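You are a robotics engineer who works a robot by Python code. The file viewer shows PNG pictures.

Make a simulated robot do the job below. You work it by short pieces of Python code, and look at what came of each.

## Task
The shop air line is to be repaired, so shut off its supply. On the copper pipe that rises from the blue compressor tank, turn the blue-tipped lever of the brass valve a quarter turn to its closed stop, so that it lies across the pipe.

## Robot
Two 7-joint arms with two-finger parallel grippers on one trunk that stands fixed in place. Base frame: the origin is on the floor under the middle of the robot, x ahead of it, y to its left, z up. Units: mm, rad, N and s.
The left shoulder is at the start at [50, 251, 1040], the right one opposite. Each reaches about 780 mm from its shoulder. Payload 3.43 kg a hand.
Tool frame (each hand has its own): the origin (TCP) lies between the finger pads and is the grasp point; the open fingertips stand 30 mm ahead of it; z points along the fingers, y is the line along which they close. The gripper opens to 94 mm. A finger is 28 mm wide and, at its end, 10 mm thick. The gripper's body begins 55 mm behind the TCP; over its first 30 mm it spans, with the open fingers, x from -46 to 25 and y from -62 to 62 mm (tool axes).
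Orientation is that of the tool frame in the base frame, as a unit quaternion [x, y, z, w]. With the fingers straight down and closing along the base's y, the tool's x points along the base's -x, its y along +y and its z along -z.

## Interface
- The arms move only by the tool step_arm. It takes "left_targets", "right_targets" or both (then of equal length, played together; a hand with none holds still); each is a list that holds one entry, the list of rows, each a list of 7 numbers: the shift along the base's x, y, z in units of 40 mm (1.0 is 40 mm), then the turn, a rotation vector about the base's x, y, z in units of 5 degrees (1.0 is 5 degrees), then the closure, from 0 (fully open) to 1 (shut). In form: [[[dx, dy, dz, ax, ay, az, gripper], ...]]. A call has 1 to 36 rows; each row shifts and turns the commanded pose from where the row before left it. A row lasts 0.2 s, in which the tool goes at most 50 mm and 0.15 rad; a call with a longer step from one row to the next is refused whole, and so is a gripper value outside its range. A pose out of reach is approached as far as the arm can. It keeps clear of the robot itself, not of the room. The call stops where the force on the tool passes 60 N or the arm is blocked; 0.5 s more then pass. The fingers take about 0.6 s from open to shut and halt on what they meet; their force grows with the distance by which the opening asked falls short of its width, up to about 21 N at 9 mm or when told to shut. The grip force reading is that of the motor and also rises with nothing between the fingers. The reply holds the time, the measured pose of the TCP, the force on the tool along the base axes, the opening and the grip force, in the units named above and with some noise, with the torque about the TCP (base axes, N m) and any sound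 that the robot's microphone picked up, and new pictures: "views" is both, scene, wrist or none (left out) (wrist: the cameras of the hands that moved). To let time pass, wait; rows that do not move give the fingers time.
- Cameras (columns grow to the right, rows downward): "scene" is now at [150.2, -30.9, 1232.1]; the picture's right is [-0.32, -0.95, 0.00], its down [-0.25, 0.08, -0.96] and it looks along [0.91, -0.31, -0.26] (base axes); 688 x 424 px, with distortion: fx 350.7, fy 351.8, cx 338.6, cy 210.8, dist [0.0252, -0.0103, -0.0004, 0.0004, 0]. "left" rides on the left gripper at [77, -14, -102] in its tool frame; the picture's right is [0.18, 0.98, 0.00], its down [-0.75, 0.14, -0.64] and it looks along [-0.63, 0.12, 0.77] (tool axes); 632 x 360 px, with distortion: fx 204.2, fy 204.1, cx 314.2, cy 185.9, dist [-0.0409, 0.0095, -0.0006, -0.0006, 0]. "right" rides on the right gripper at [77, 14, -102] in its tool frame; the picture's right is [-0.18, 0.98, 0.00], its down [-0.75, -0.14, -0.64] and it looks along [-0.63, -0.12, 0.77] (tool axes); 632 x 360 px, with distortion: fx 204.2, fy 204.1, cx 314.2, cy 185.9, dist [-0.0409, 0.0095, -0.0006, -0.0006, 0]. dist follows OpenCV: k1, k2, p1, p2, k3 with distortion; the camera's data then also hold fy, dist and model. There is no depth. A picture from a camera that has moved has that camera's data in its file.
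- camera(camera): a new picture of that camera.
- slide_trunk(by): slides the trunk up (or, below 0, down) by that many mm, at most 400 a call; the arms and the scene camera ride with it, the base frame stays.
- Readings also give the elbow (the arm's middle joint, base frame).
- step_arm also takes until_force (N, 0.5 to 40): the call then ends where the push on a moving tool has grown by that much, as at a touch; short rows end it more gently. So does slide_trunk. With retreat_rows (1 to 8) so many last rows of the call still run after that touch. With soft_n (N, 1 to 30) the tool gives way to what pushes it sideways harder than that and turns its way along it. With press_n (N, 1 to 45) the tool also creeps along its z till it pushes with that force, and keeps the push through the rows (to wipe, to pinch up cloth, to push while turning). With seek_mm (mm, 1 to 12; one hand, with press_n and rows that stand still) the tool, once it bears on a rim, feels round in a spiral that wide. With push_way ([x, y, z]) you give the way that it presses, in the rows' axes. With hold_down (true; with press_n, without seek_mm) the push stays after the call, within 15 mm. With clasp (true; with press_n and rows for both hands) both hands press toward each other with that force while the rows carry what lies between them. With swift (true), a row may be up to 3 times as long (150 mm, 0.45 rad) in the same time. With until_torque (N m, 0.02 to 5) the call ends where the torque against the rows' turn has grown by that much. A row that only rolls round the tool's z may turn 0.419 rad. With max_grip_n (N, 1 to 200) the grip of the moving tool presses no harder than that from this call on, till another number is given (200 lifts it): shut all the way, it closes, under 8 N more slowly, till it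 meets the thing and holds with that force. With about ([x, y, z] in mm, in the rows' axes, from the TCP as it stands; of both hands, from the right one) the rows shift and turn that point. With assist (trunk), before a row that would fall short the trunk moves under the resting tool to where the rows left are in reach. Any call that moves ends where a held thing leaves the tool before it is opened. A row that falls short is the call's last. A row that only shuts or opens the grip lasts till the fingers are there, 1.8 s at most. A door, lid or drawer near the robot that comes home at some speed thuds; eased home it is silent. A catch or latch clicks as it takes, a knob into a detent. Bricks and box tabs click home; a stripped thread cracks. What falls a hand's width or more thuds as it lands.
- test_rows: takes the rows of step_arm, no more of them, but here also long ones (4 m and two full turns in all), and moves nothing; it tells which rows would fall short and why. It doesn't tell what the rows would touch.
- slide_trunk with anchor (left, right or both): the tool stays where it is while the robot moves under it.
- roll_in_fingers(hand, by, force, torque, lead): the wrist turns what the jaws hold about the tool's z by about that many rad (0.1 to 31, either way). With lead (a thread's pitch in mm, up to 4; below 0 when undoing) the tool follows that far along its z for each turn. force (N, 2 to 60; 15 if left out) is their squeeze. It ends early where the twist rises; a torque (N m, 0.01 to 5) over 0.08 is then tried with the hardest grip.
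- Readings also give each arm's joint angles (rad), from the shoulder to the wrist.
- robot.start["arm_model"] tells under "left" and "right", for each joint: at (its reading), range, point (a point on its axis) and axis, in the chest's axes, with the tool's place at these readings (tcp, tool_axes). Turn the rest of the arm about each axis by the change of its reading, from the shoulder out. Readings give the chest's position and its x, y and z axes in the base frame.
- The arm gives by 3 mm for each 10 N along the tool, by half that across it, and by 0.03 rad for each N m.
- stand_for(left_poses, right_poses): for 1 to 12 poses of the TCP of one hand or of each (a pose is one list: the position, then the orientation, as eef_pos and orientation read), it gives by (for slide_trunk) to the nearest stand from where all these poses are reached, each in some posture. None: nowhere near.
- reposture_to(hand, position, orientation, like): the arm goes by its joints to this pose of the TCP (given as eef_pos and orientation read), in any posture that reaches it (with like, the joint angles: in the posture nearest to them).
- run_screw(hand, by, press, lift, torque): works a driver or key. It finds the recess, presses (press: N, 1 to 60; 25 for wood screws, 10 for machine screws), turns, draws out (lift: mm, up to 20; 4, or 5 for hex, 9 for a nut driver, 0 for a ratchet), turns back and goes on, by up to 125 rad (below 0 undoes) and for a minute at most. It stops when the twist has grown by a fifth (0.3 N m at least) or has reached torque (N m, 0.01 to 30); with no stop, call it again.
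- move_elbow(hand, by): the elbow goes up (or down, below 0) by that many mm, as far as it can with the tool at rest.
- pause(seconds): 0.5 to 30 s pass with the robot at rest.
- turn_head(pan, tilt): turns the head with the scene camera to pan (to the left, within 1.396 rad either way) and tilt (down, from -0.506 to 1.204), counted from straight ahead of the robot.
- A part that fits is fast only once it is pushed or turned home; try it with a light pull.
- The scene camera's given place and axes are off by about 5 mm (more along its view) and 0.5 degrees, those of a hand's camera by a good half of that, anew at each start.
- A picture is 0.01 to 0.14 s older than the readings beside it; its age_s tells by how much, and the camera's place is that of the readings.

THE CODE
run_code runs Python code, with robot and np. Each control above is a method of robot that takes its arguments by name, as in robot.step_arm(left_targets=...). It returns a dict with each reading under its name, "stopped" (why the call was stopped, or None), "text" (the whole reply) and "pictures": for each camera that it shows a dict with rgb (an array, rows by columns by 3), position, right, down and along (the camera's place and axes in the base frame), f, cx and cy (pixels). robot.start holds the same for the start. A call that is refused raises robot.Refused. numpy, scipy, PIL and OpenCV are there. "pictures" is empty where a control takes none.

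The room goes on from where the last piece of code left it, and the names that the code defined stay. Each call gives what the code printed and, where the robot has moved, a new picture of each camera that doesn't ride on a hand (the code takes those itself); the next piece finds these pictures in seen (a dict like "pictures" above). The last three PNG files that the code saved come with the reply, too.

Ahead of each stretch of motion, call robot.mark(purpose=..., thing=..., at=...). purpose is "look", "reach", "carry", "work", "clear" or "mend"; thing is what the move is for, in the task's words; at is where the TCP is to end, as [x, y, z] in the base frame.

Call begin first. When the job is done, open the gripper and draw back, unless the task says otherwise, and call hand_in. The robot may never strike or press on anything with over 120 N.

Request:
begin()

```text
The code runs in /workdir/runs/start0.
time: 0.0
left_eef_pos: [426.1, 190.0, 1242.9]
left_orientation: [0.0, 1.0, 0.0, 0.0]
left_ft_force: [0.5, -0.8, -0.2]
left_ft_torque: [-0.03, -0.02, -0.01]
left_grip_width: 93.9
left_grasp_force: 0.1
left_joint angles: [2.66, 0.22, -2.286, 0.885, -0.553, 2.011, -2.644]
left_elbow: [196.9, 298.5, 1290.7]
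right_eef_pos: [317.6, -124.8, 1268.9]
right_orientation: [0.0, 1.0, 0.0, -0.001]
right_ft_force: [-0.4, 1.0, 0.3]
right_ft_torque: [-0.01, 0.03, 0.01]
right_grip_width: 94.5
right_grasp_force: 0.0
right_joint angles: [2.871, 0.236, -2.128, 1.152, -0.393, 2.011, -2.327]
right_elbow: [139.2, -302.1, 1317.0]
trunk travel left (down, up): [-255.0, 176.0]
chest position: [0.1, 0.3, 1039.8]
chest axes: [[1.0, 0.0004, 0.0], [-0.0004, 1.0, 0.0], [0.0, 0.0, 1.0]]
head pan, tilt: [-0.326, 0.267]
at 0 s; pictures: scene
```

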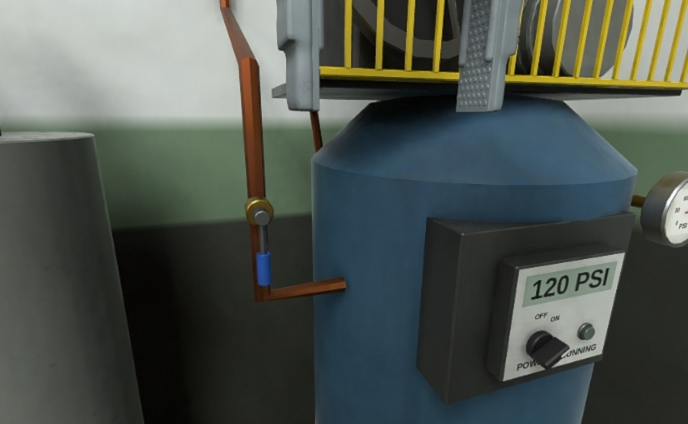

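```python
from PIL import Image
import cv2
print(robot.start.keys())
print(robot.start['arm_model'])
pics={}
for c in ['scene','left','right']:
    r=robot.camera(camera=c)
    p=r['pictures'][c]
    pics[c]=p
    print(c,{k:v for k,v in p.items() if k!='rgb'})
s=pics['scene']['rgb']
Image.fromarray(s[170:320,200:360]).resize((960,900),Image.BICUBIC).save('a.png')
Image.fromarray(pics['left']['rgb']).resize((1264,720),Image.BICUBIC).save('l.png')
Image.fromarray(pics['right']['rgb']).resize((1264,720),Image.BICUBIC).save('r.png')
```

```text
dict_keys(['stopped', 'text', 'time', 'left_eef_pos', 'left_orientation', 'left_ft_force', 'left_ft_torque', 'left_grip_width', 'left_grasp_force', 'left_joint angles', 'left_elbow', 'right_eef_pos', 'right_orientation', 'right_ft_force', 'right_ft_torque', 'right_grip_width', 'right_grasp_force', 'right_joint angles', 'right_elbow', 'trunk travel left (down, up)', 'chest position', 'chest axes', 'head pan, tilt', 'pictures', 'arm_model'])
{'left': {'at': [2.66075, 0.22009, -2.28673, 0.88541, -0.55397, 2.00992, -2.64348], 'range': [[-1.15192, 2.96706], [-0.40143, 2.56563], [-2.56563, 2.56563], [0.03491, 2.51327], [-2.86234, 2.86234], [-2.00713, 2.00713], [-3.00197, 3.00197]], 'point': [[50.0, 186.7, 0.0], [50.0, 251.1, 0.0], [90.3, 270.6, 77.2], [197.5, 301.4, 254.3], [269.4, 274.3, 309.0], [425.2, 189.7, 392.3], [425.2, 189.7, 337.3]], 'axis': [[0.0, -1.0, 0.0], [-0.8866, 0.0, 0.4626], [-0.4514, -0.2183, -0.8652], [0.6026, 0.6405, -0.4761], [-0.7952, 0.4318, -0.4257], [0.4772, 0.8788, -0.0001], [-0.0005, 0.0004, 1.0]], 'slides': [False, False, False, False, False, False, False], 'tcp': [425.3, 189.7, 202.3], 'tool_axes': [[-1.0, -0.0006, -0.0005], [-0.0006, 1.0, -0.0004], [0.0005, -0.0004, -1.0]]}, 'right': {'at': [2.87037, 0.23492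, -2.12843, 1.15157, -0.3927, 2.00992, -2.32617], 'range': [[-1.15192, 2.96706], [-0.40143, 2.56563], [-2.56563, 2.56563], [0.03491, 2.51327], [-2.86234, 2.86234], [-2.00713, 2.00713], [-3.00197, 3.00197]], 'point': [[50.0, -186.7, 0.0], [50.0, -251.1, 0.0], [73.3, -271.9, 83.7], [138.8, -303.9, 279.8], [196.1, -254.1, 335.8], [317.6, -125.0, 419.1], [317.6, -125.0, 364.1]], 'axis': [[0.0, -1.0, 0.0], [0.9634, 0.0, -0.2679], [0.2606, -0.2327, 0.937], [-0.7845, 0.5146, 0.346], [0.6201, 0.6591, 0.4256], [-0.7282, 0.6853, -0.0004], [0.0006, 0.0001, -1.0]], 'slides': [False, False, False, False, False, False, False], 'tcp': [317.7, -125.0, 229.1], 'tool_axes': [[-1.0, -0.0002, -0.0006], [-0.0002, 1.0, 0.0001], [0.0006, 0.0001, -1.0]]}}
scene {'position': array([ 150.2,  -30.9, 1232.1]), 'right': array([-0.3194, -0.9476,  0.    ]), 'down': array([-0.2507,  0.0845, -0.9644]), 'along': array([ 0.9139, -0.3081, -0.2645]), 'f': 350.7, 'cx': 338.6, 'cy': 210.8, 'fy': 351.8, 'dist': array([ 0.0252, -0.0103, -0.0004,  0.0004,  0.    ]), 'model': 'radial', 'age_s': 0.054}
left {'position': array([ 347.9,  175.2, 1343.4]), 'right': array([-1.852e-01,  9.827e-01,  2.000e-04]), 'down': array([0.7525, 0.1417, 0.6431]), 'along': array([ 0.632 ,  0.1192, -0.7657]), 'f': 204.2, 'cx': 314.2, 'cy': 185.9, 'fy': 204.1, 'dist': array([-0.0409,  0.0095, -0.0006, -0.0006,  0.    ]), 'model': 'radial', 'age_s': 0.032}
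right {'position': array([ 241.5, -109. , 1369.2]), 'right': array([1.842e-01, 9.829e-01, 2.000e-04]), 'down': array([ 0.7534, -0.1412,  0.6422]), 'along': array([ 0.6313, -0.1181, -0.7665]), 'f': 204.2, 'cx': 314.2, 'cy': 185.9, 'fy': 204.1, 'dist': array([-0.0409,  0.0095, -0.0006, -0.0006,  0.    ]), 'model': 'radial', 'age_s': 0.047}
at 0 s; pictures: a.png, l.png, r.png
```

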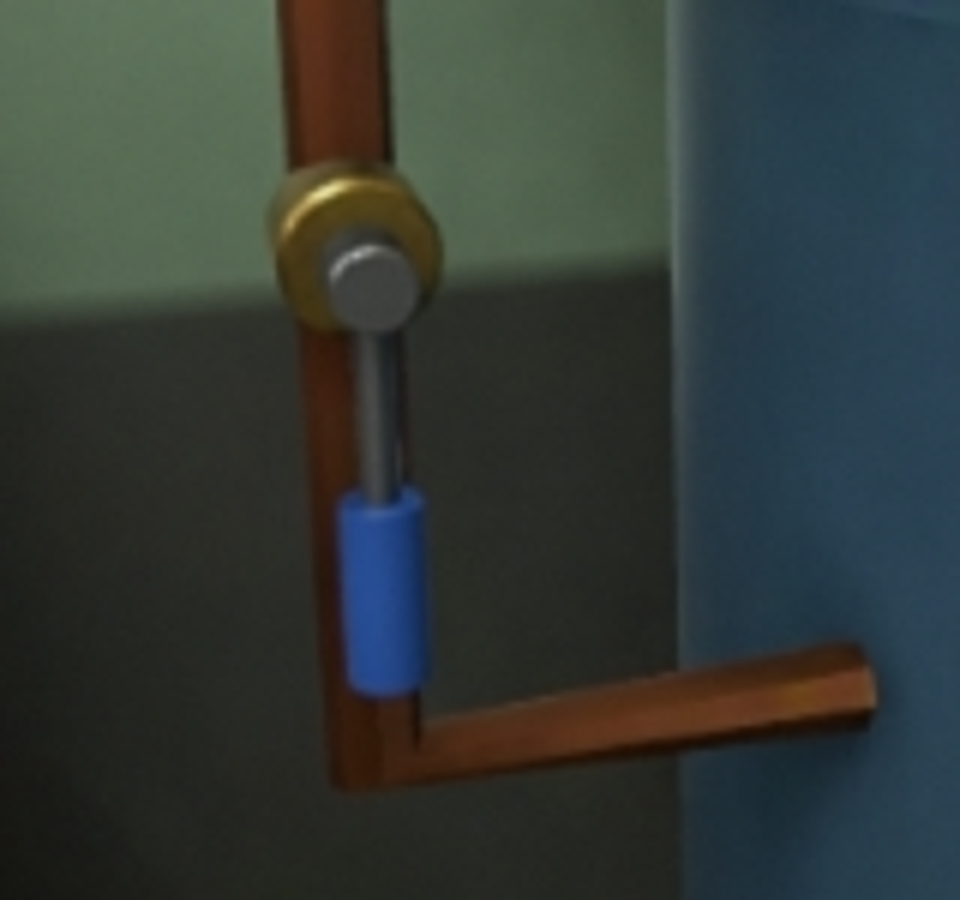

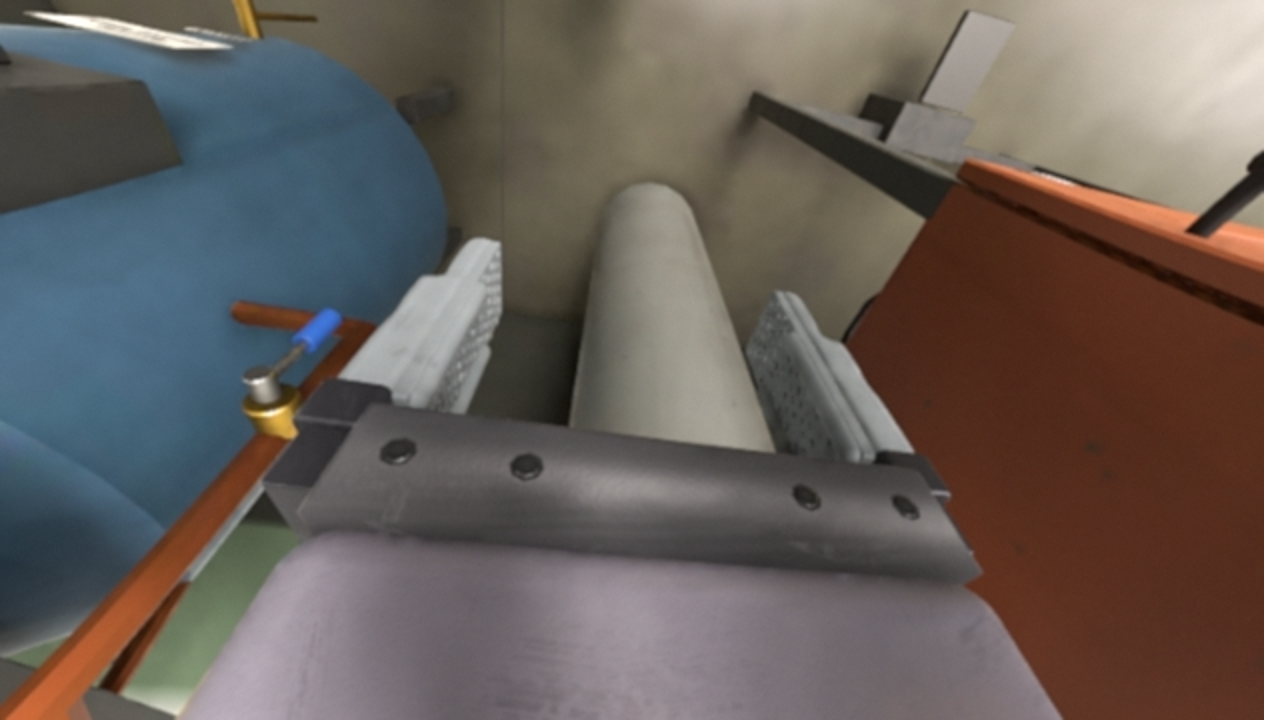

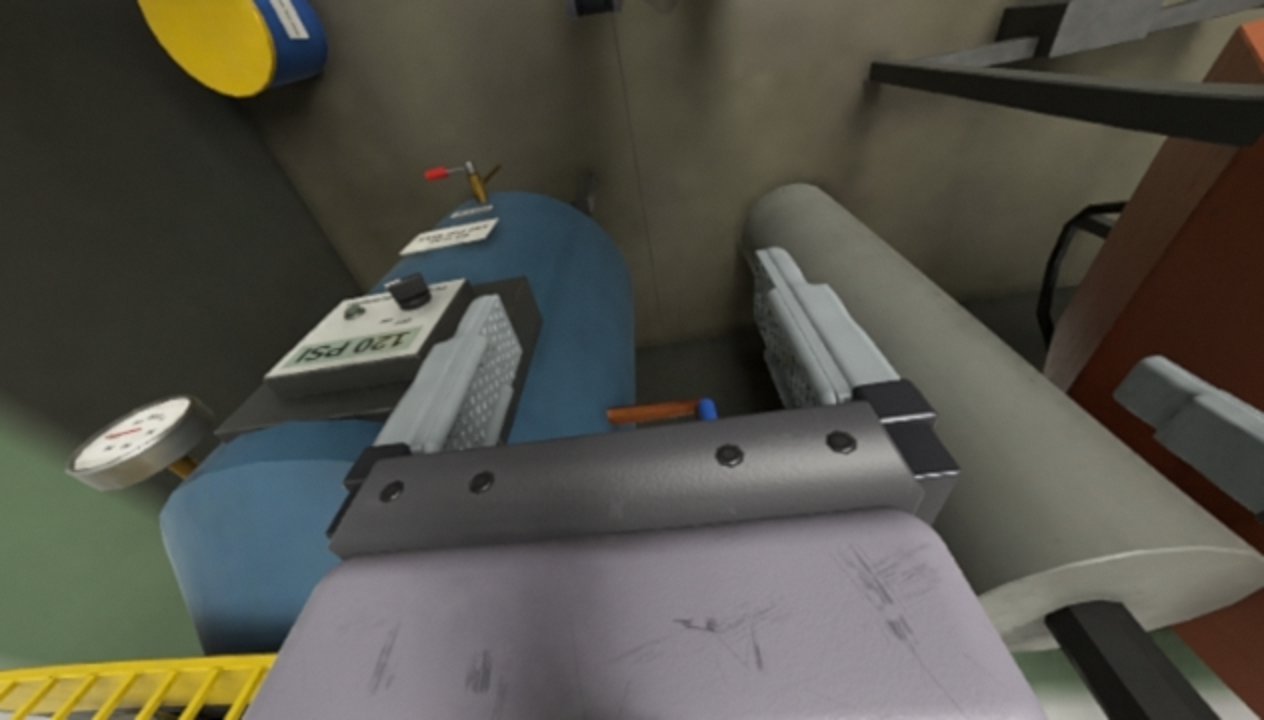

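```python
def crop(p,x0,y0,x1,y1,k,name):
    im=Image.fromarray(p['rgb'][y0:y1,x0:x1]).resize(((x1-x0)*k,(y1-y0)*k),Image.BICUBIC)
    a=np.array(im)
    for x in range((x0//10+1)*10,x1,10):
        X=int((x-x0+.5)*k); cv2.line(a,(X,0),(X,8),(255,255,0),1); cv2.putText(a,str(x),(X-12,20),0,0.4,(255,255,0),1)
    for y in range((y0//10+1)*10,y1,10):
        Y=int((y-y0+.5)*k); cv2.line(a,(0,Y),(8,Y),(255,255,0),1); cv2.putText(a,str(y),(10,Y+4),0,0.4,(255,255,0),1)
    Image.fromarray(a).save(name)
def avg(c,n=6):
    ps=[robot.camera(camera=c)['pictures'][c] for i in range(n)]
    p=dict(ps[-1]); p['rgb']=np.mean([q['rgb'] for q in ps],0).round().astype(np.uint8)
    for k in ['position','right','down','along']: p[k]=np.mean([q[k] for q in ps],0)
    return p
S0=avg('scene');L0=avg('left');R0=avg('right')
crop(S0,230,190,310,310,8,'a.png')
crop(L0,100,140,200,230,10,'l.png')
crop(R0,290,180,390,230,10,'r.png')
```

```text
at 0 s; pictures: a.png, l.png, r.png
```

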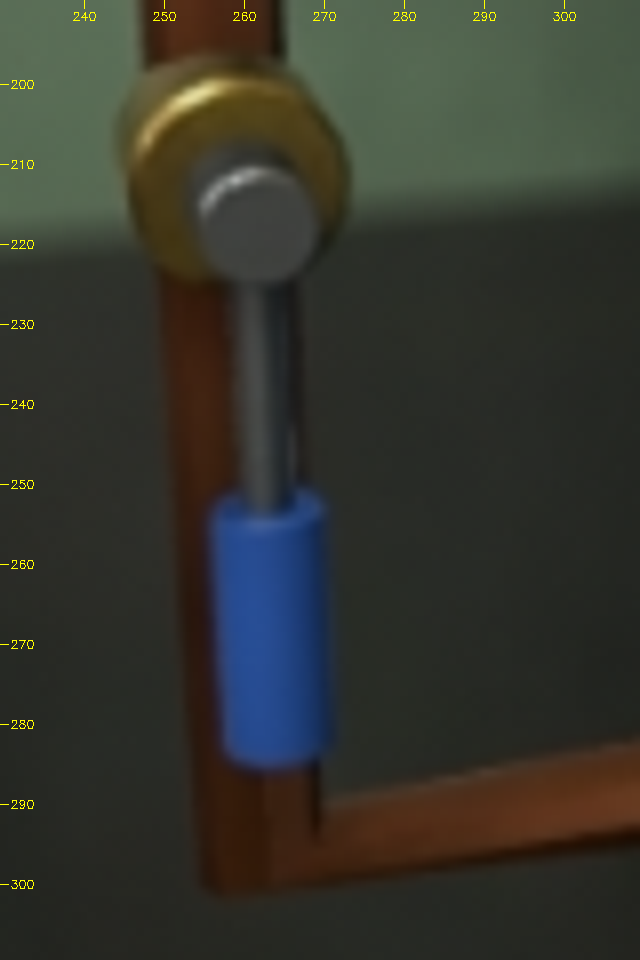

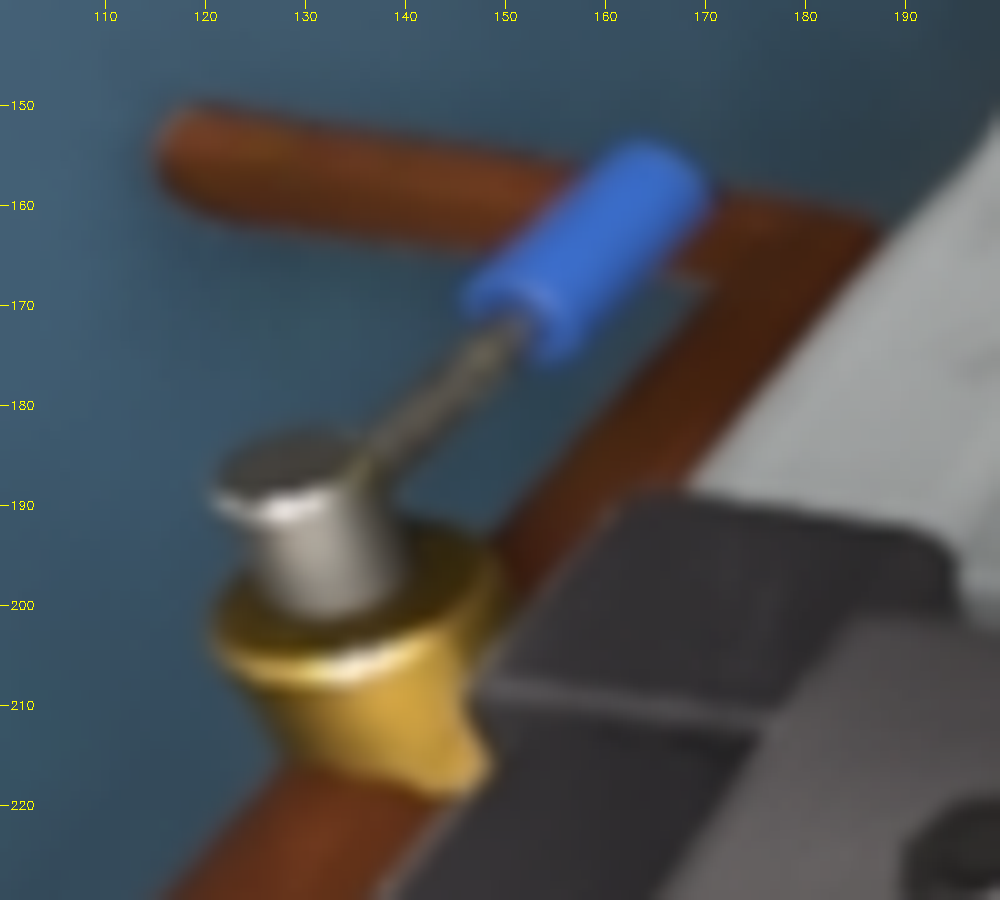

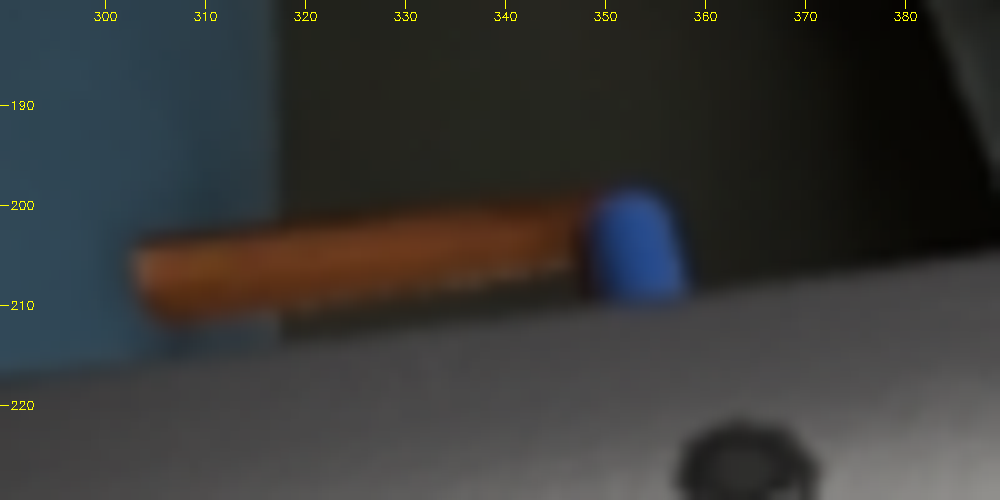

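```python
def ray(p,u,v):
    K=np.array([[p['f'],0,p['cx']],[0,p['fy'],p['cy']],[0,0,1.]])
    n=cv2.undistortPoints(np.array([[[u,v]]],float),K,np.array(p['dist'],float))[0,0]
    d=n[0]*p['right']+n[1]*p['down']+p['along']
    return np.array(p['position'],float),d/np.linalg.norm(d)
def proj(p,X):
    d=np.atleast_2d(X)-p['position']
    c=np.stack([d@p['right'],d@p['down'],d@p['along']],1)
    K=np.array([[p['f'],0,p['cx']],[0,p['fy'],p['cy']],[0,0,1.]])
    return cv2.projectPoints(c,np.zeros(3),np.zeros(3),K,np.array(p['dist'],float))[0][:,0]
def tri(*obs):
    A=np.zeros((3,3));b=np.zeros(3);rs=[ray(*o) for o in obs]
    for o,d in rs:
        M=np.eye(3)-np.outer(d,d);A+=M;b+=M@o
    X=np.linalg.solve(A,b)
    return X.round(1),[round(float(np.linalg.norm(np.cross(X-o,d))),1) for o,d in rs]
print('hub face',tri((S0,261.8,217.6),(L0,128.8,186.6)))
print('brass face',tri((S0,259.6,212.3),(L0,135,199)))
print('blue top',tri((S0,263,252.5),(L0,151.3,171.5)))
print('blue bot',tri((S0,264.2,282.8),(L0,165.3,157.3),(R0,352.5,201)))
print('pipe tank end',tri((S0,344.5,284.5),(L0,118,155.3),(R0,304.5,208)))
print('pipe corner',tri((S0,261.5,296),(L0,180,164.5)))
```

```text
hub face (array([ 603.8,  -77.1, 1101.2]), [0.4, 0.4])
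brass face (array([ 631.6,  -77.4, 1101.2]), [0.5, 0.5])
blue top (array([ 613. ,  -76.5, 1048.1]), [0.0, 0.0])
blue bot (array([ 613. ,  -77.8, 1000.8]), [2.5, 0.6, 2.6])
pipe tank end (array([ 660.3, -215.2,  955.3]), [2.1, 1.7, 0.9])
pipe corner (array([656. , -75.7, 961. ]), [1.8, 1.8])
at 0 s; pictures: none, as the robot has not moved
```

```python
from scipy.spatial.transform import Rotation as Rot
print('box top-left front',tri((S0,461,233),(R0,235,207)))
print('box bottom-left front',tri((S0,448,404),(R0,263,139),(L0,72,41)))
print('box bottom-left back',tri((S0,417,368),(R0,271,159),(L0,91,82)))
print('panel top right',tri((S0,625,253),(R0,133,189)))
# gas cylinder tangents in plan
for p,uv in [(S0,(97,150)),(S0,(140,400)),(L0,(287,200)),(L0,(385,220)),(R0,(520,190))]:
    o,d=ray(p,*uv); print(o[:2],np.degrees(np.arctan2(d[1],d[0])))
def rows_to(p0,R0_,p1,R1,n,g=0):
    rv=(R1*R0_.inv()).as_rotvec()
    return [list((np.array(p1)-p0)/40/n)+list(np.degrees(rv)/5/n)+[g] for i in range(n)]
hub=np.array([600,-77.1,1101.2])
def arc(p0,a,n,g=1):
    rows=[];p=np.array(p0,float)
    for i in range(n):
        q=hub+Rot.from_rotvec([np.radians(a/n),0,0]).apply(p-hub)
        rows.append(list((q-p)/40)+[a/n/5,0,0,g]);p=q
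    return rows
Rg=Rot.from_matrix(np.array([[0,0,-1],[0,1,0],[1,0,0]]).T)
G=np.array([600,-77,1024.])
for h in ['left','right']:
    p0=np.array(robot.start[h+'_eef_pos']);Rs=Rot.from_quat(robot.start[h+'_orientation'])
    for a in [90,-90]:
        rows=rows_to(p0,Rs,G-[80,0,0],Rg,12)+rows_to(G-[80,0,0],Rg,G,Rg,2)+arc(G,a,12)
        print(h,a,robot.test_rows(**{h+'_targets':[rows]})['text'])
```

```text
box top-left front (array([ 500.5, -315.5, 1086.7]), [2.4, 2.4])
box bottom-left front (array([ 468. , -292.1,  861.5]), [0.9, 2.0, 2.0])
box bottom-left back (array([ 539.8, -291. ,  861. ]), [3.2, 4.2, 2.0])
panel top right (array([ 440. , -526.9, 1056.3]), [2.6, 2.6])
[150.2 -30.9] 15.431006511762678
[150.2 -30.9] 15.614645382809282
[347.9 175.2] -0.16134820660679663
[347.9 175.2] 35.00982327391495
[ 241.5 -109. ] 47.156654137888694
left 90 left hand would fall short: row 12 (row 12: the arm would meet the robot's body; short by 27.0 mm and 0.122 rad; another posture of the arm reaches the last pose; with assist the robot looks for a place from which the rows are in reach)
left -90 left hand would fall short: row 12 (row 12: the arm would meet the robot's body; short by 27.0 mm and 0.122 rad; no clear posture reaches the last pose from here; it does with the tool turned by [0.0, 0.192, -0.192] rad about the base axes; with assist the robot looks for a place from which the rows are in reach)
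right 90 every row is in reach
right -90 every row is in reach
at 0 s; pictures: scene
```

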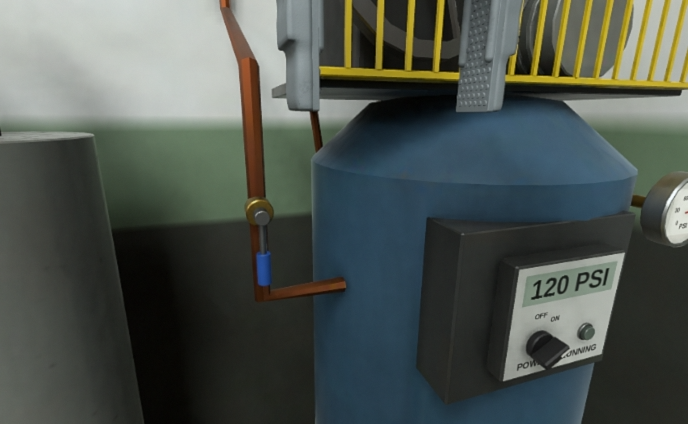

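```python
print('knob',tri((S0,553,352),(R0,205,143)))
print('panel tl',tri((S0,519,268),(R0,207,178)))
print('panel bl',tri((S0,503,382),(R0,233,140)))
M=robot.start['arm_model']['right']
ch=np.array(robot.start['chest position'])
def fk(q,M=M):
    R=np.eye(3);t=np.zeros(3);pts=[]
    for i in range(7):
        p=np.array(M['point'][i]);a=np.array(M['axis'][i]);a=a/np.linalg.norm(a)
        pts.append(R@p+t+ch)
        Ri=Rot.from_rotvec(a*(q[i]-M['at'][i])).as_matrix()
        t=t+R@(p-Ri@p);R=R@Ri
    return R@np.array(M['tcp'])+t+ch,R@np.array(M['tool_axes']).T,np.array(pts)
lo,hi=np.array(M['range']).T
def ik(q,P,Rt):
    q=np.array(q,float)
    for it in range(60):
        p,R,_=fk(q)
        e=np.r_[(P-p)/300,Rot.from_matrix(Rt.as_matrix()@R.T).as_rotvec()]
        if np.linalg.norm(e)<1e-4:break
        J=np.zeros((6,7))
        for i in range(7):
            d=q.copy();d[i]+=1e-4;p2,R2,_=fk(d)
            J[:,i]=np.r_[(p2-p)/300,Rot.from_matrix(R2@R.T).as_rotvec()]/1e-4
        q=np.clip(q+J.T@np.linalg.solve(J@J.T+1e-3*np.eye(6),e),lo,hi)
    return q,np.linalg.norm(e)
def sim(rows,q,p,R,every=2):
    p=np.array(p,float)
    for i,r in enumerate(rows):
        p=p+np.array(r[:3])*40;R=Rot.from_rotvec(np.radians(np.array(r[3:6])*5))*R
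        q,e=ik(q,p,R)
        if i%every==every-1: print(i,p.round(),q.round(2),round(e,3),'elbow',fk(q)[2][3].round(),'wrist',fk(q)[2][5].round())
p0=np.array(robot.start['right_eef_pos']);Rs=Rot.from_quat(robot.start['right_orientation'])
rows=rows_to(p0,Rs,G-[70,0,0],Rg,12)+rows_to(G-[70,0,0],Rg,G,Rg,2)+arc(G,90,12)
sim(rows,M['at'],p0,Rs)
```

```text
knob (array([ 411.2, -389.5,  959. ]), [1.4, 1.4])
panel tl (array([ 441.3, -354.9, 1058.8]), [3.3, 3.3])
panel bl (array([ 441.7, -353.8,  900.7]), [2.1, 2.1])
1 [ 353. -117. 1228.] [ 2.92  0.3  -2.16  1.42 -0.56  1.66 -2.3 ] 0.0 elbow [ 124. -323. 1320.] wrist [ 304. -117. 1412.]
3 [ 388. -109. 1187.] [ 2.97  0.33 -2.21  1.68 -0.76  1.3  -2.18] 0.0 elbow [ 112. -331. 1320.] wrist [ 294. -109. 1352.]
5 [ 424. -101. 1146.] [ 2.97  0.3  -2.28  1.91 -1.09  0.98 -1.9 ] 0.0 elbow [ 113. -326. 1322.] wrist [ 290. -101. 1281.]
7 [ 459.  -93. 1106.] [ 2.97  0.14 -2.43  2.07 -1.62  0.71 -1.35] 0.0 elbow [ 116. -280. 1329.] wrist [ 295.  -93. 1201.]
9 [ 495.  -85. 1065.] [ 2.82 -0.05 -2.53  2.13 -2.27  0.85 -0.66] 0.0 elbow [ 159. -225. 1316.] wrist [ 311.  -85. 1114.]
11 [ 530.  -77. 1024.] [ 2.48 -0.11 -2.57  2.05 -2.61  1.29 -0.47] 0.0 elbow [ 244. -208. 1263.] wrist [ 340.  -77. 1024.]
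13 [ 600.  -77. 1024.] [ 2.32 -0.03 -2.57  1.78 -2.71  1.16 -0.61] 0.0 elbow [ 279. -232. 1230.] wrist [ 410.  -77. 1024.]
15 [ 600.  -57. 1027.] [ 2.26 -0.   -2.46  1.74 -2.7   1.2  -0.46] 0.0 elbow [ 289. -237. 1217.] wrist [ 410.  -57. 1027.]
17 [ 600.  -38. 1034.] [ 2.21  0.02 -2.36  1.69 -2.69  1.23 -0.31] 0.0 elbow [ 297. -241. 1206.] wrist [ 410.  -38. 1034.]
19 [ 600.  -22. 1047.] [ 2.17  0.03 -2.26  1.65 -2.69  1.26 -0.16] 0.0 elbow [ 304. -245. 1197.] wrist [ 410.  -22. 1047.]
21 [ 600.  -10. 1063.] [ 2.13  0.05 -2.16  1.62 -2.69  1.27 -0.01] 0.0 elbow [ 309. -249. 1189.] wrist [ 410.  -10. 1063.]
23 [ 600.   -3. 1081.] [ 2.1   0.07 -2.06  1.59 -2.7   1.29  0.15] 0.0 elbow [ 312. -255. 1182.] wrist [ 410.   -2. 1081.]
25 [ 600.    0. 1101.] [ 2.07  0.1  -1.97  1.57 -2.7   1.3   0.31] 0.0 elbow [ 315. -262. 1176.] wrist [ 410.    0. 1101.]
at 0 s; pictures: none, as the robot has not moved
```

```python
def prof(n):
    w=np.ones(n);w[0]=w[-1]=0.4
    if n>4:w[1]=w[-2]=0.8
    return w/w.sum()
def move_rows(p0,Ra,p1,Rb,n,g0,g1):
    rv=(Rb*Ra.inv()).as_rotvec();w=prof(n);c=np.cumsum(w)
    return [[float(x) for x in np.r_[(np.array(p1)-p0)/40*w[i],np.degrees(rv)/5*w[i],min(1,g0+(g1-g0)*c[i])]] for i in range(n)]
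PG=np.array([545,-77,1024.])
rows=move_rows(p0,Rs,PG,Rg,14,0,0.35)
t=robot.test_rows(right_targets=[rows])['text'];print(t)
assert 'every row' in t
robot.mark(purpose='reach',thing='blue-tipped lever of the brass valve',at=PG.tolist())
r=robot.step_arm(right_targets=[rows],views='wrist');print(r['text'])
R1=avg('right')
Image.fromarray(R1['rgb']).resize((1264,720),Image.BICUBIC).save('r.png')
print(proj(R1,np.array([[603.8,-77.1,1101.2],[613,-76.5,1048.1],[613,-77.8,1000.8]])))
```

```text
every row is in reach
time: 3.3
left_eef_pos: [426.1, 190.2, 1243.0]
left_orientation: [0.0, 1.0, 0.0, 0.0]
left_ft_force: [-0.4, 0.9, 0.2]
left_ft_torque: [0.02, -0.01, 0.01]
left_grip_width: 93.9
left_grasp_force: 0.1
left_joint angles: [2.662, 0.222, -2.286, 0.888, -0.555, 2.007, -2.642]
left_elbow: [196.3, 301.7, 1297.0]
right_eef_pos: [544.8, -76.8, 1023.0]
right_orientation: [0.001, 0.705, 0.001, 0.709]
right_ft_force: [0.3, 0.3, -0.7]
right_ft_torque: [0.0, 0.0, -0.02]
right_grip_width: 61.1
right_grasp_force: 0.1
right_joint angles: [2.255, 0.143, -2.363, 1.993, -2.766, 1.408, -0.775]
right_elbow: [291.1, -281.5, 1217.2]
right joints allow a turn about the tool's z of: [4.014, -2.443]
trunk travel left (down, up): [-255.0, 176.0]
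chest position: [0.1, 0.3, 1040.3]
chest axes: [[1.0, 0.0, 0.0], [0.0, 1.0, -0.0001], [0.0, 0.0001, 1.0]]
head pan, tilt: [-0.326, 0.267]
[[327.30805536 200.81555842]
 [319.40652369 155.26990683]
 [307.98799444 106.93937533]]
at 3 s; pictures: scene, r.png
```

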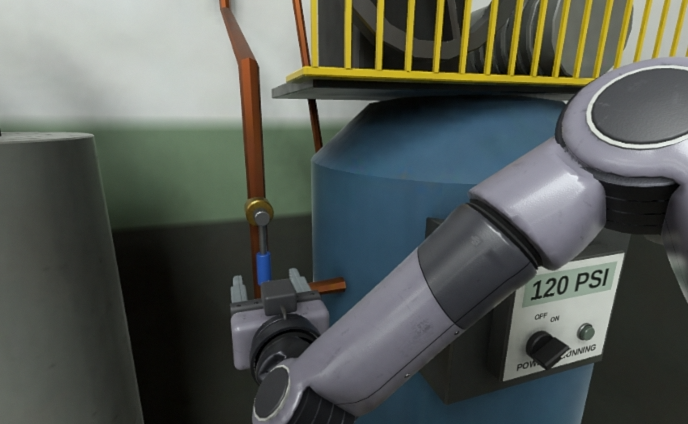

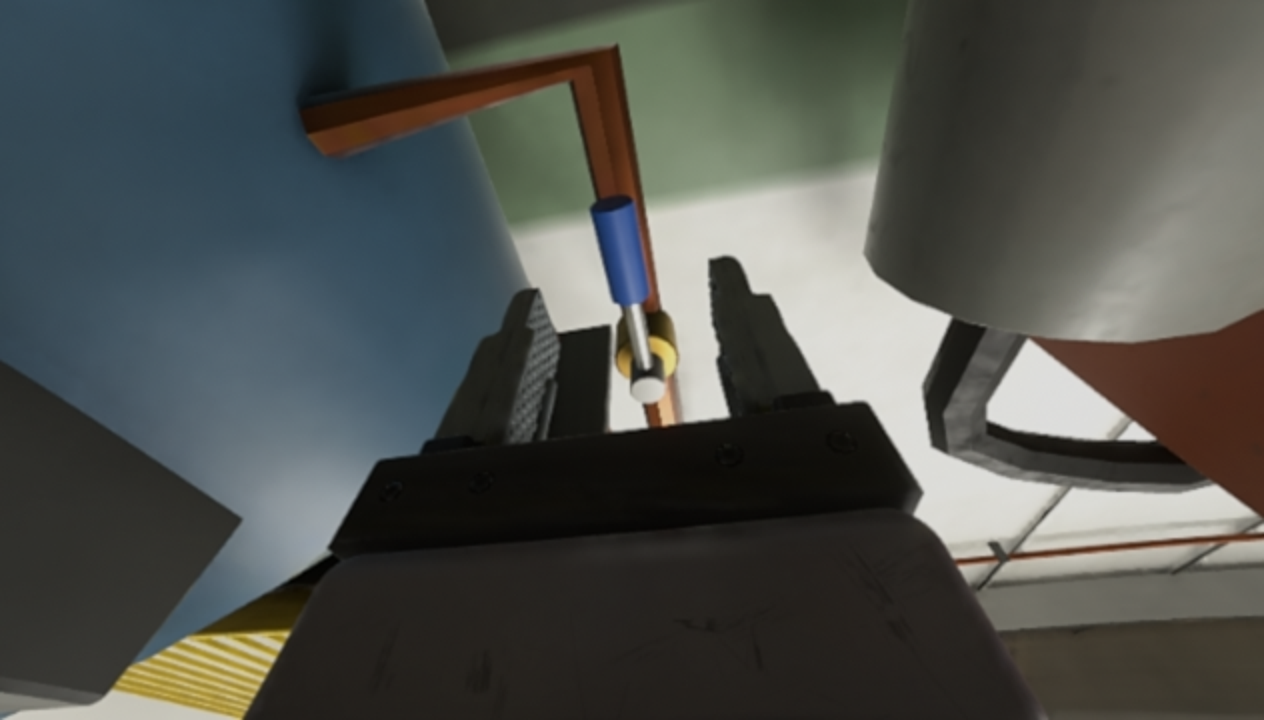

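```python
crop(R1,270,85,360,215,8,'r.png')
```

```text
at 3 s; pictures: r.png
```

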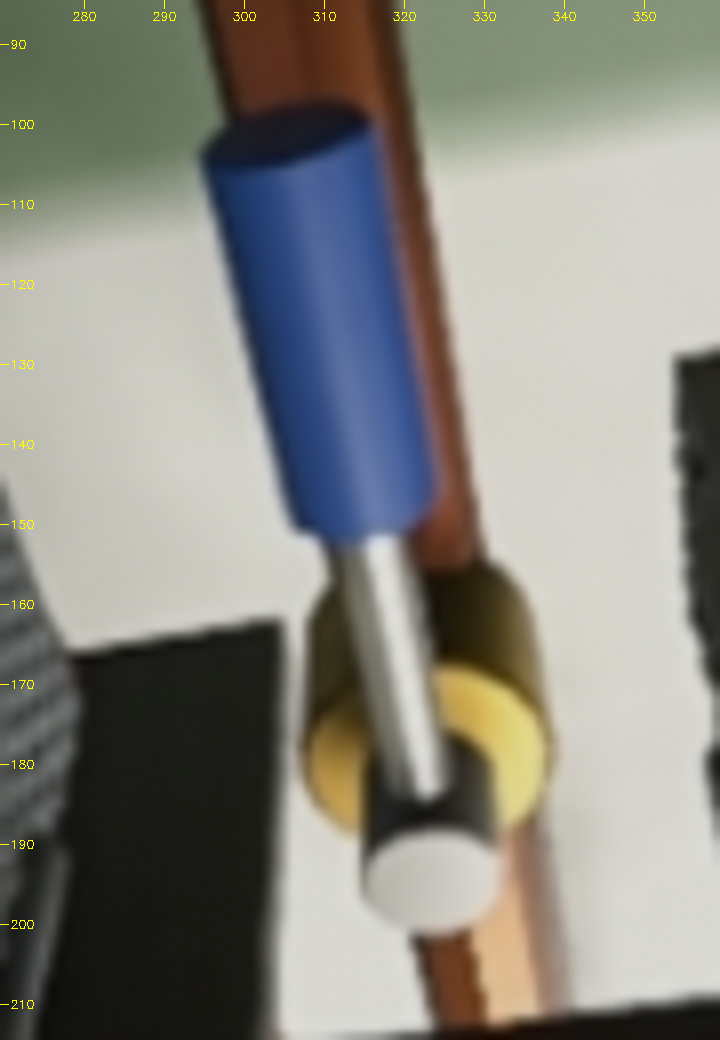

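```python
obs={'hub':[(S0,261.8,217.6),(L0,128.8,186.6),(R1,323.5,194.6)],
'brass':[(S0,259.6,212.3),(L0,135,199),(R1,323,179.3)],
'btop':[(S0,263,252.5),(L0,151.3,171.5),(R1,315.2,148)],
'bbot':[(S0,264.2,282.8),(L0,165.3,157.3),(R1,305.6,101.6)],
'pend':[(S0,344.5,284.5),(L0,118,155.3),(R1,155,63)]}
for k,o in obs.items():
    print(k,'all',tri(*o),'S+R',tri(o[0],o[2]),'L+R',tri(o[1],o[2]))
print({k:v for k,v in R1.items() if k!='rgb'})
for uv in [(453,10),(434,120)]:
    o,d=ray(R1,*uv); print(o[:2],np.degrees(np.arctan2(d[1],d[0])))
# check the hand camera against the finger tips
P=np.array(r['right_eef_pos']);Rr=Rot.from_quat(r['right_orientation'])
for y in [-30.5,30.5]:
    print(proj(R1,np.array([P+Rr.apply([x,y,30]) for x in [14,7,0,-7,-14]])).round(1).tolist())
crop(R1,200,110,420,235,5,'r.png')
```

```text
hub all (array([ 609.1,  -79.6, 1098.1]), [2.5, 2.0, 1.6]) S+R (array([ 611.8,  -79.1, 1098.5]), [1.5, 1.5]) L+R (array([ 609. ,  -81.1, 1096.8]), [1.0, 1.0])
brass all (array([ 636.7,  -79.6, 1098.3]), [2.2, 1.9, 1.4]) S+R (array([ 639.3,  -79. , 1098.6]), [1.2, 1.2]) L+R (array([ 636.6,  -80.9, 1097.3]), [1.0, 1.0])
btop all (array([ 618.3,  -79. , 1044.2]), [2.5, 1.9, 1.6]) S+R (array([ 622. ,  -78.7, 1044.6]), [1.2, 1.2]) L+R (array([ 617.8,  -80.2, 1042.7]), [0.8, 0.8])
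bbot all (array([616. , -78.1, 998.6]), [2.9, 1.7, 1.8]) S+R (array([620.7, -78. , 998.6]), [1.5, 1.5]) L+R (array([615.3, -79.3, 997.1]), [0.3, 0.3])
pend all (array([ 665.5, -218.1,  950.5]), [2.7, 3.4, 2.0]) S+R (array([ 667.3, -217.4,  949.2]), [1.6, 1.6]) L+R (array([ 667.2, -221.5,  949.2]), [2.1, 2.1])
{'position': array([444.2, -62.3, 944.4]), 'right': array([-0.0021,  0.9825,  0.1863]), 'down': array([-0.6469, -0.1434,  0.749 ]), 'along': array([ 0.7626, -0.119 ,  0.6359]), 'f': 204.2, 'cx': 314.2, 'cy': 185.9, 'fy': 204.1, 'dist': array([-0.0409,  0.0095, -0.0006, -0.0006,  0.    ]), 'model': 'radial', 'age_s': 0.049}
[444.2 -62.3] 27.705382698389386
[444.2 -62.3] 27.869922490528623
[[269.1, 144.6], [272.1, 152.9], [275.0, 160.8], [277.7, 168.2], [280.3, 175.2]]
[[354.5, 130.0], [355.1, 139.1], [355.7, 147.7], [356.2, 155.9], [356.7, 163.6]]
at 3 s; pictures: r.png
```

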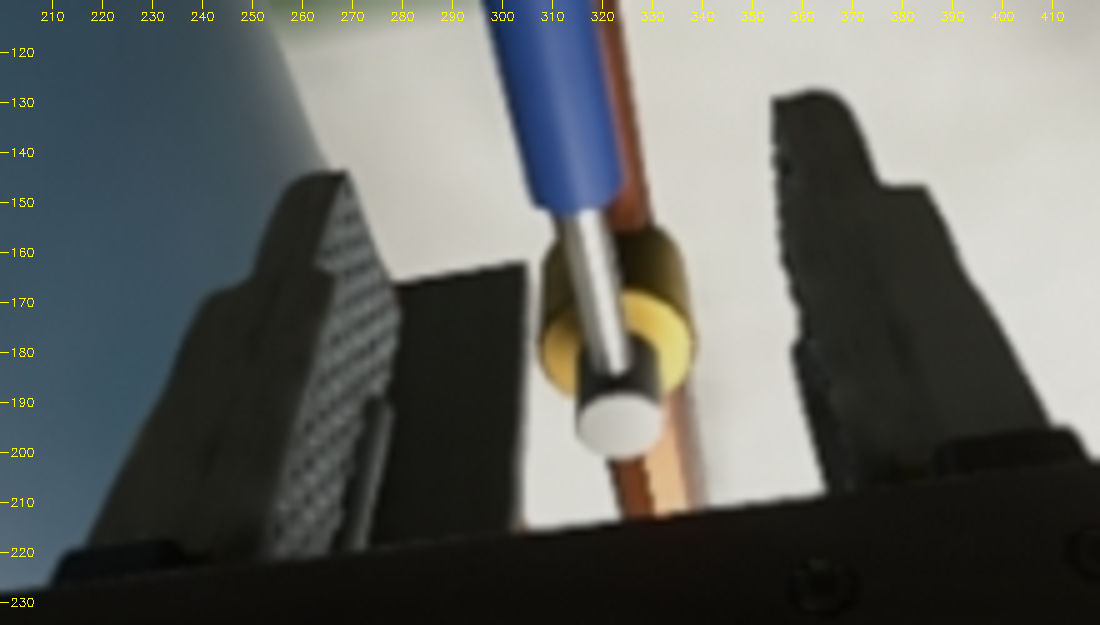

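```python
G=np.array([606,-79,1020.])
rows=move_rows(PG,Rg,G,Rg,5,0.35,0.45)+[[0,0,0,0,0,0,1]]
robot.mark(purpose='reach',thing='blue-tipped lever of the brass valve',at=G.tolist())
r=robot.step_arm(right_targets=[rows],views='wrist');print(r['text'])
R2=avg('right')
Image.fromarray(R2['rgb']).resize((1264,720),Image.BICUBIC).save('r.png')
```

```text
time: 5.7
left_eef_pos: [426.1, 190.0, 1243.0]
left_orientation: [0.0, 1.0, 0.0, 0.0]
left_ft_force: [-0.5, -0.8, 0.2]
left_ft_torque: [0.0, -0.01, 0.0]
left_grip_width: 93.9
left_grasp_force: 0.1
left_joint angles: [2.662, 0.222, -2.286, 0.888, -0.555, 2.009, -2.642]
left_elbow: [196.3, 301.7, 1297.0]
right_eef_pos: [605.4, -78.1, 1019.2]
right_orientation: [0.004, 0.705, 0.001, 0.709]
right_ft_force: [-0.4, -0.3, 0.9]
right_ft_torque: [0.08, 0.01, -0.04]
right_grip_width: 19.7
right_grasp_force: 20.9
right_joint angles: [2.171, 0.129, -2.393, 1.754, -2.813, 1.241, -0.808]
right_elbow: [303.1, -276.0, 1197.0]
right joints allow a turn about the tool's z of: [3.84, -2.269]
trunk travel left (down, up): [-255.0, 176.0]
chest position: [0.1, 0.2, 1040.3]
chest axes: [[1.0, 0.0, 0.0], [0.0, 1.0, 0.0001], [0.0, -0.0001, 1.0]]
head pan, tilt: [-0.326, 0.267]
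at 6 s; pictures: scene, r.png
```

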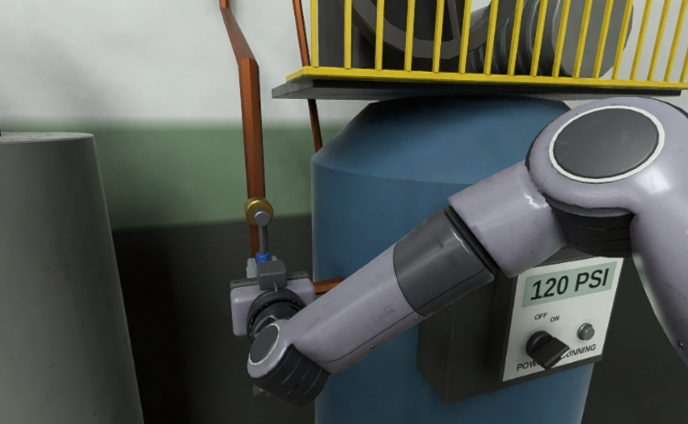

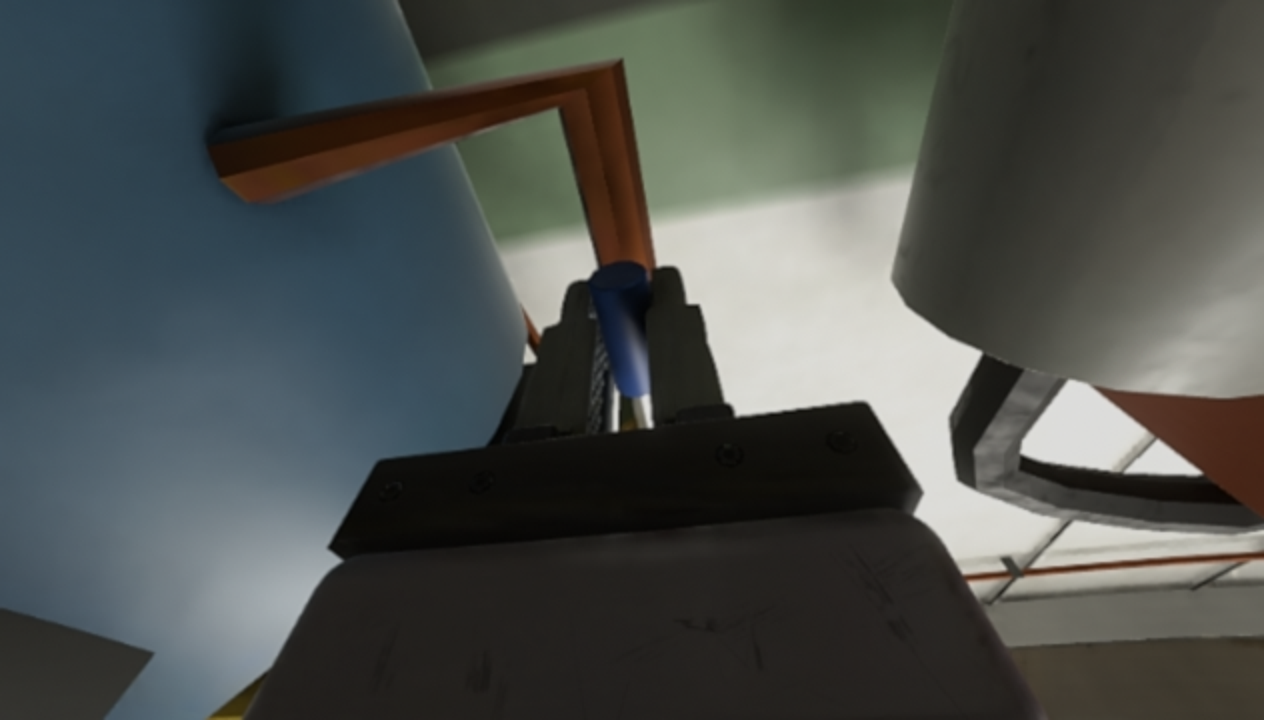

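```python
hub=np.array([606,-78.7,1098.])
def arc_rows(p,steps,g=1):
    rows=[];p=np.array(p,float)
    for a in steps:
        q=hub+Rot.from_rotvec([np.radians(a),0,0]).apply(p-hub)
        rows.append([float(x) for x in (q-p)/40]+[a/5,0,0,g]);p=q
    return rows,p
steps=[1.25]*4+[2,3]+[4]*17+[2]
rows,P80=arc_rows(G,steps)
t=robot.test_rows(right_targets=[rows])['text'];print(t,sum(steps),P80)
assert 'every row' in t
robot.mark(purpose='work',thing='blue-tipped lever of the brass valve',at=arc_rows(G,[90])[1].round(1).tolist())
r=robot.step_arm(right_targets=[rows],until_force=16,views='wrist');print(r['text'])
print('turn',np.degrees((Rot.from_quat(r['right_orientation'])*Rg.inv()).as_rotvec()))
R3=avg('right')
Image.fromarray(R3['rgb']).resize((1264,720),Image.BICUBIC).save('r.png')
```

```text
every row is in reach 80.0 [ 606.           -1.93708972 1084.15999982]
time: 11.2
left_eef_pos: [426.2, 190.4, 1242.8]
left_orientation: [0.0, 1.0, 0.0, 0.0]
left_ft_force: [0.6, -0.1, 0.2]
left_ft_torque: [-0.06, 0.01, 0.03]
left_grip_width: 93.9
left_grasp_force: 0.1
left_joint angles: [2.66, 0.22, -2.286, 0.885, -0.555, 2.011, -2.644]
left_elbow: [198.0, 303.0, 1292.2]
right_eef_pos: [605.3, -0.5, 1083.2]
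right_orientation: [0.451, 0.544, 0.45, 0.546]
right_ft_force: [1.4, 2.8, 1.4]
right_ft_torque: [-0.46, -0.08, -0.05]
right_grip_width: 20.0
right_grasp_force: 20.8
right_joint angles: [2.016, 0.099, -1.965, 1.553, -2.756, 1.307, 0.127]
right_elbow: [320.6, -262.1, 1163.5]
right joints allow a turn about the tool's z of: [2.967, -2.094]
trunk travel left (down, up): [-255.0, 176.0]
chest position: [0.2, 0.6, 1039.6]
chest axes: [[1.0, 0.0, -0.0001], [0.0, 1.0, -0.0004], [0.0001, 0.0004, 1.0]]
head pan, tilt: [-0.326, 0.267]
turn [79.15457539 -0.17570383 -0.08785191]
at 11 s; pictures: scene, r.png
```

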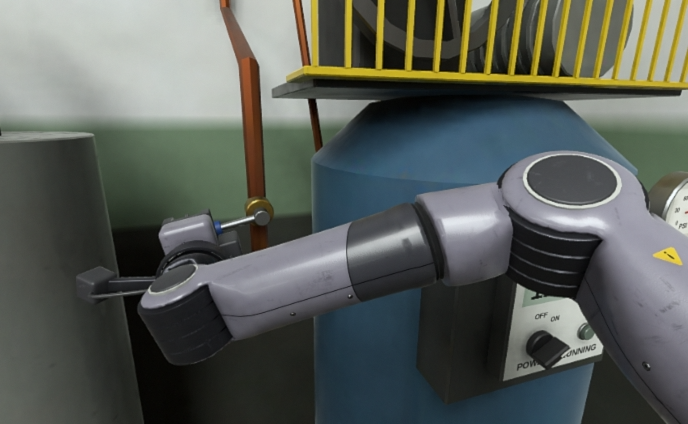

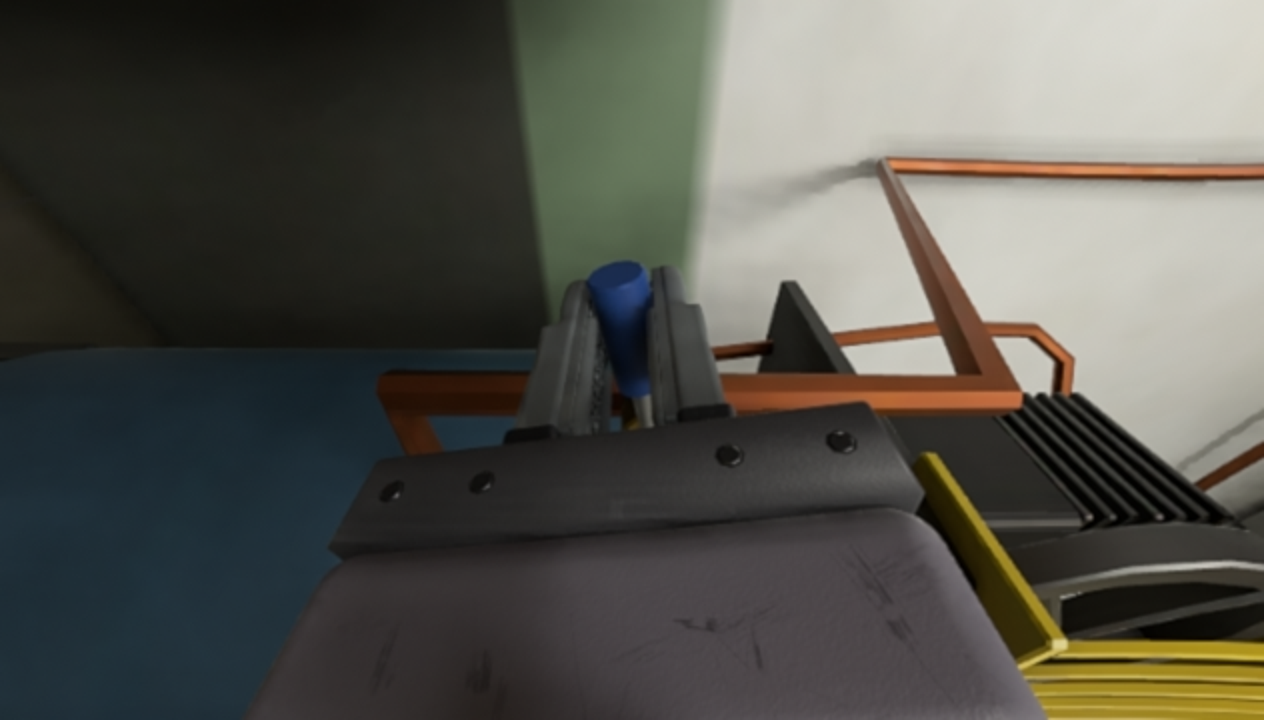

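```python
steps=[2,2,2,1.5]+[0.8]*12
rows,Pe=arc_rows(P80,steps)
robot.mark(purpose='work',thing='blue-tipped lever of the brass valve',at=arc_rows(G,[90])[1].round(1).tolist())
r=robot.step_arm(right_targets=[rows],until_force=10,views='wrist');print(r['text'])
print('turn',np.degrees((Rot.from_quat(r['right_orientation'])*Rg.inv()).as_rotvec()))
S4=avg('scene')
crop(S4,170,170,300,260,8,'a.png')
```

```text
time: 14.7
left_eef_pos: [426.3, 189.6, 1241.6]
left_orientation: [0.0, 1.0, -0.001, 0.0]
left_ft_force: [-0.1, 0.0, -0.7]
left_ft_torque: [-0.02, -0.02, -0.01]
left_grip_width: 93.9
left_grasp_force: 0.0
left_joint angles: [2.66, 0.22, -2.286, 0.885, -0.555, 2.011, -2.642]
left_elbow: [195.9, 300.6, 1292.2]
right_eef_pos: [606.5, -0.0, 1101.7]
right_orientation: [0.526, 0.48, 0.52, 0.472]
right_ft_force: [0.4, 3.6, -9.7]
right_ft_torque: [-0.79, 0.11, 0.0]
right_grip_width: 22.2
right_grasp_force: 20.7
right_joint angles: [2.019, 0.117, -1.908, 1.546, -2.731, 1.297, 0.342]
right_elbow: [322.1, -268.5, 1166.2]
right joints allow a turn about the tool's z of: [2.793, -3.84]
trunk travel left (down, up): [-255.0, 176.0]
chest position: [0.3, 0.4, 1039.4]
chest axes: [[1.0, 0.0, -0.0011], [0.0, 1.0, -0.0005], [0.0011, 0.0005, 1.0]]
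head pan, tilt: [-0.326, 0.267]
turn [95.38546982  0.72952558 -0.54714419]
at 15 s; pictures: scene, a.png
```

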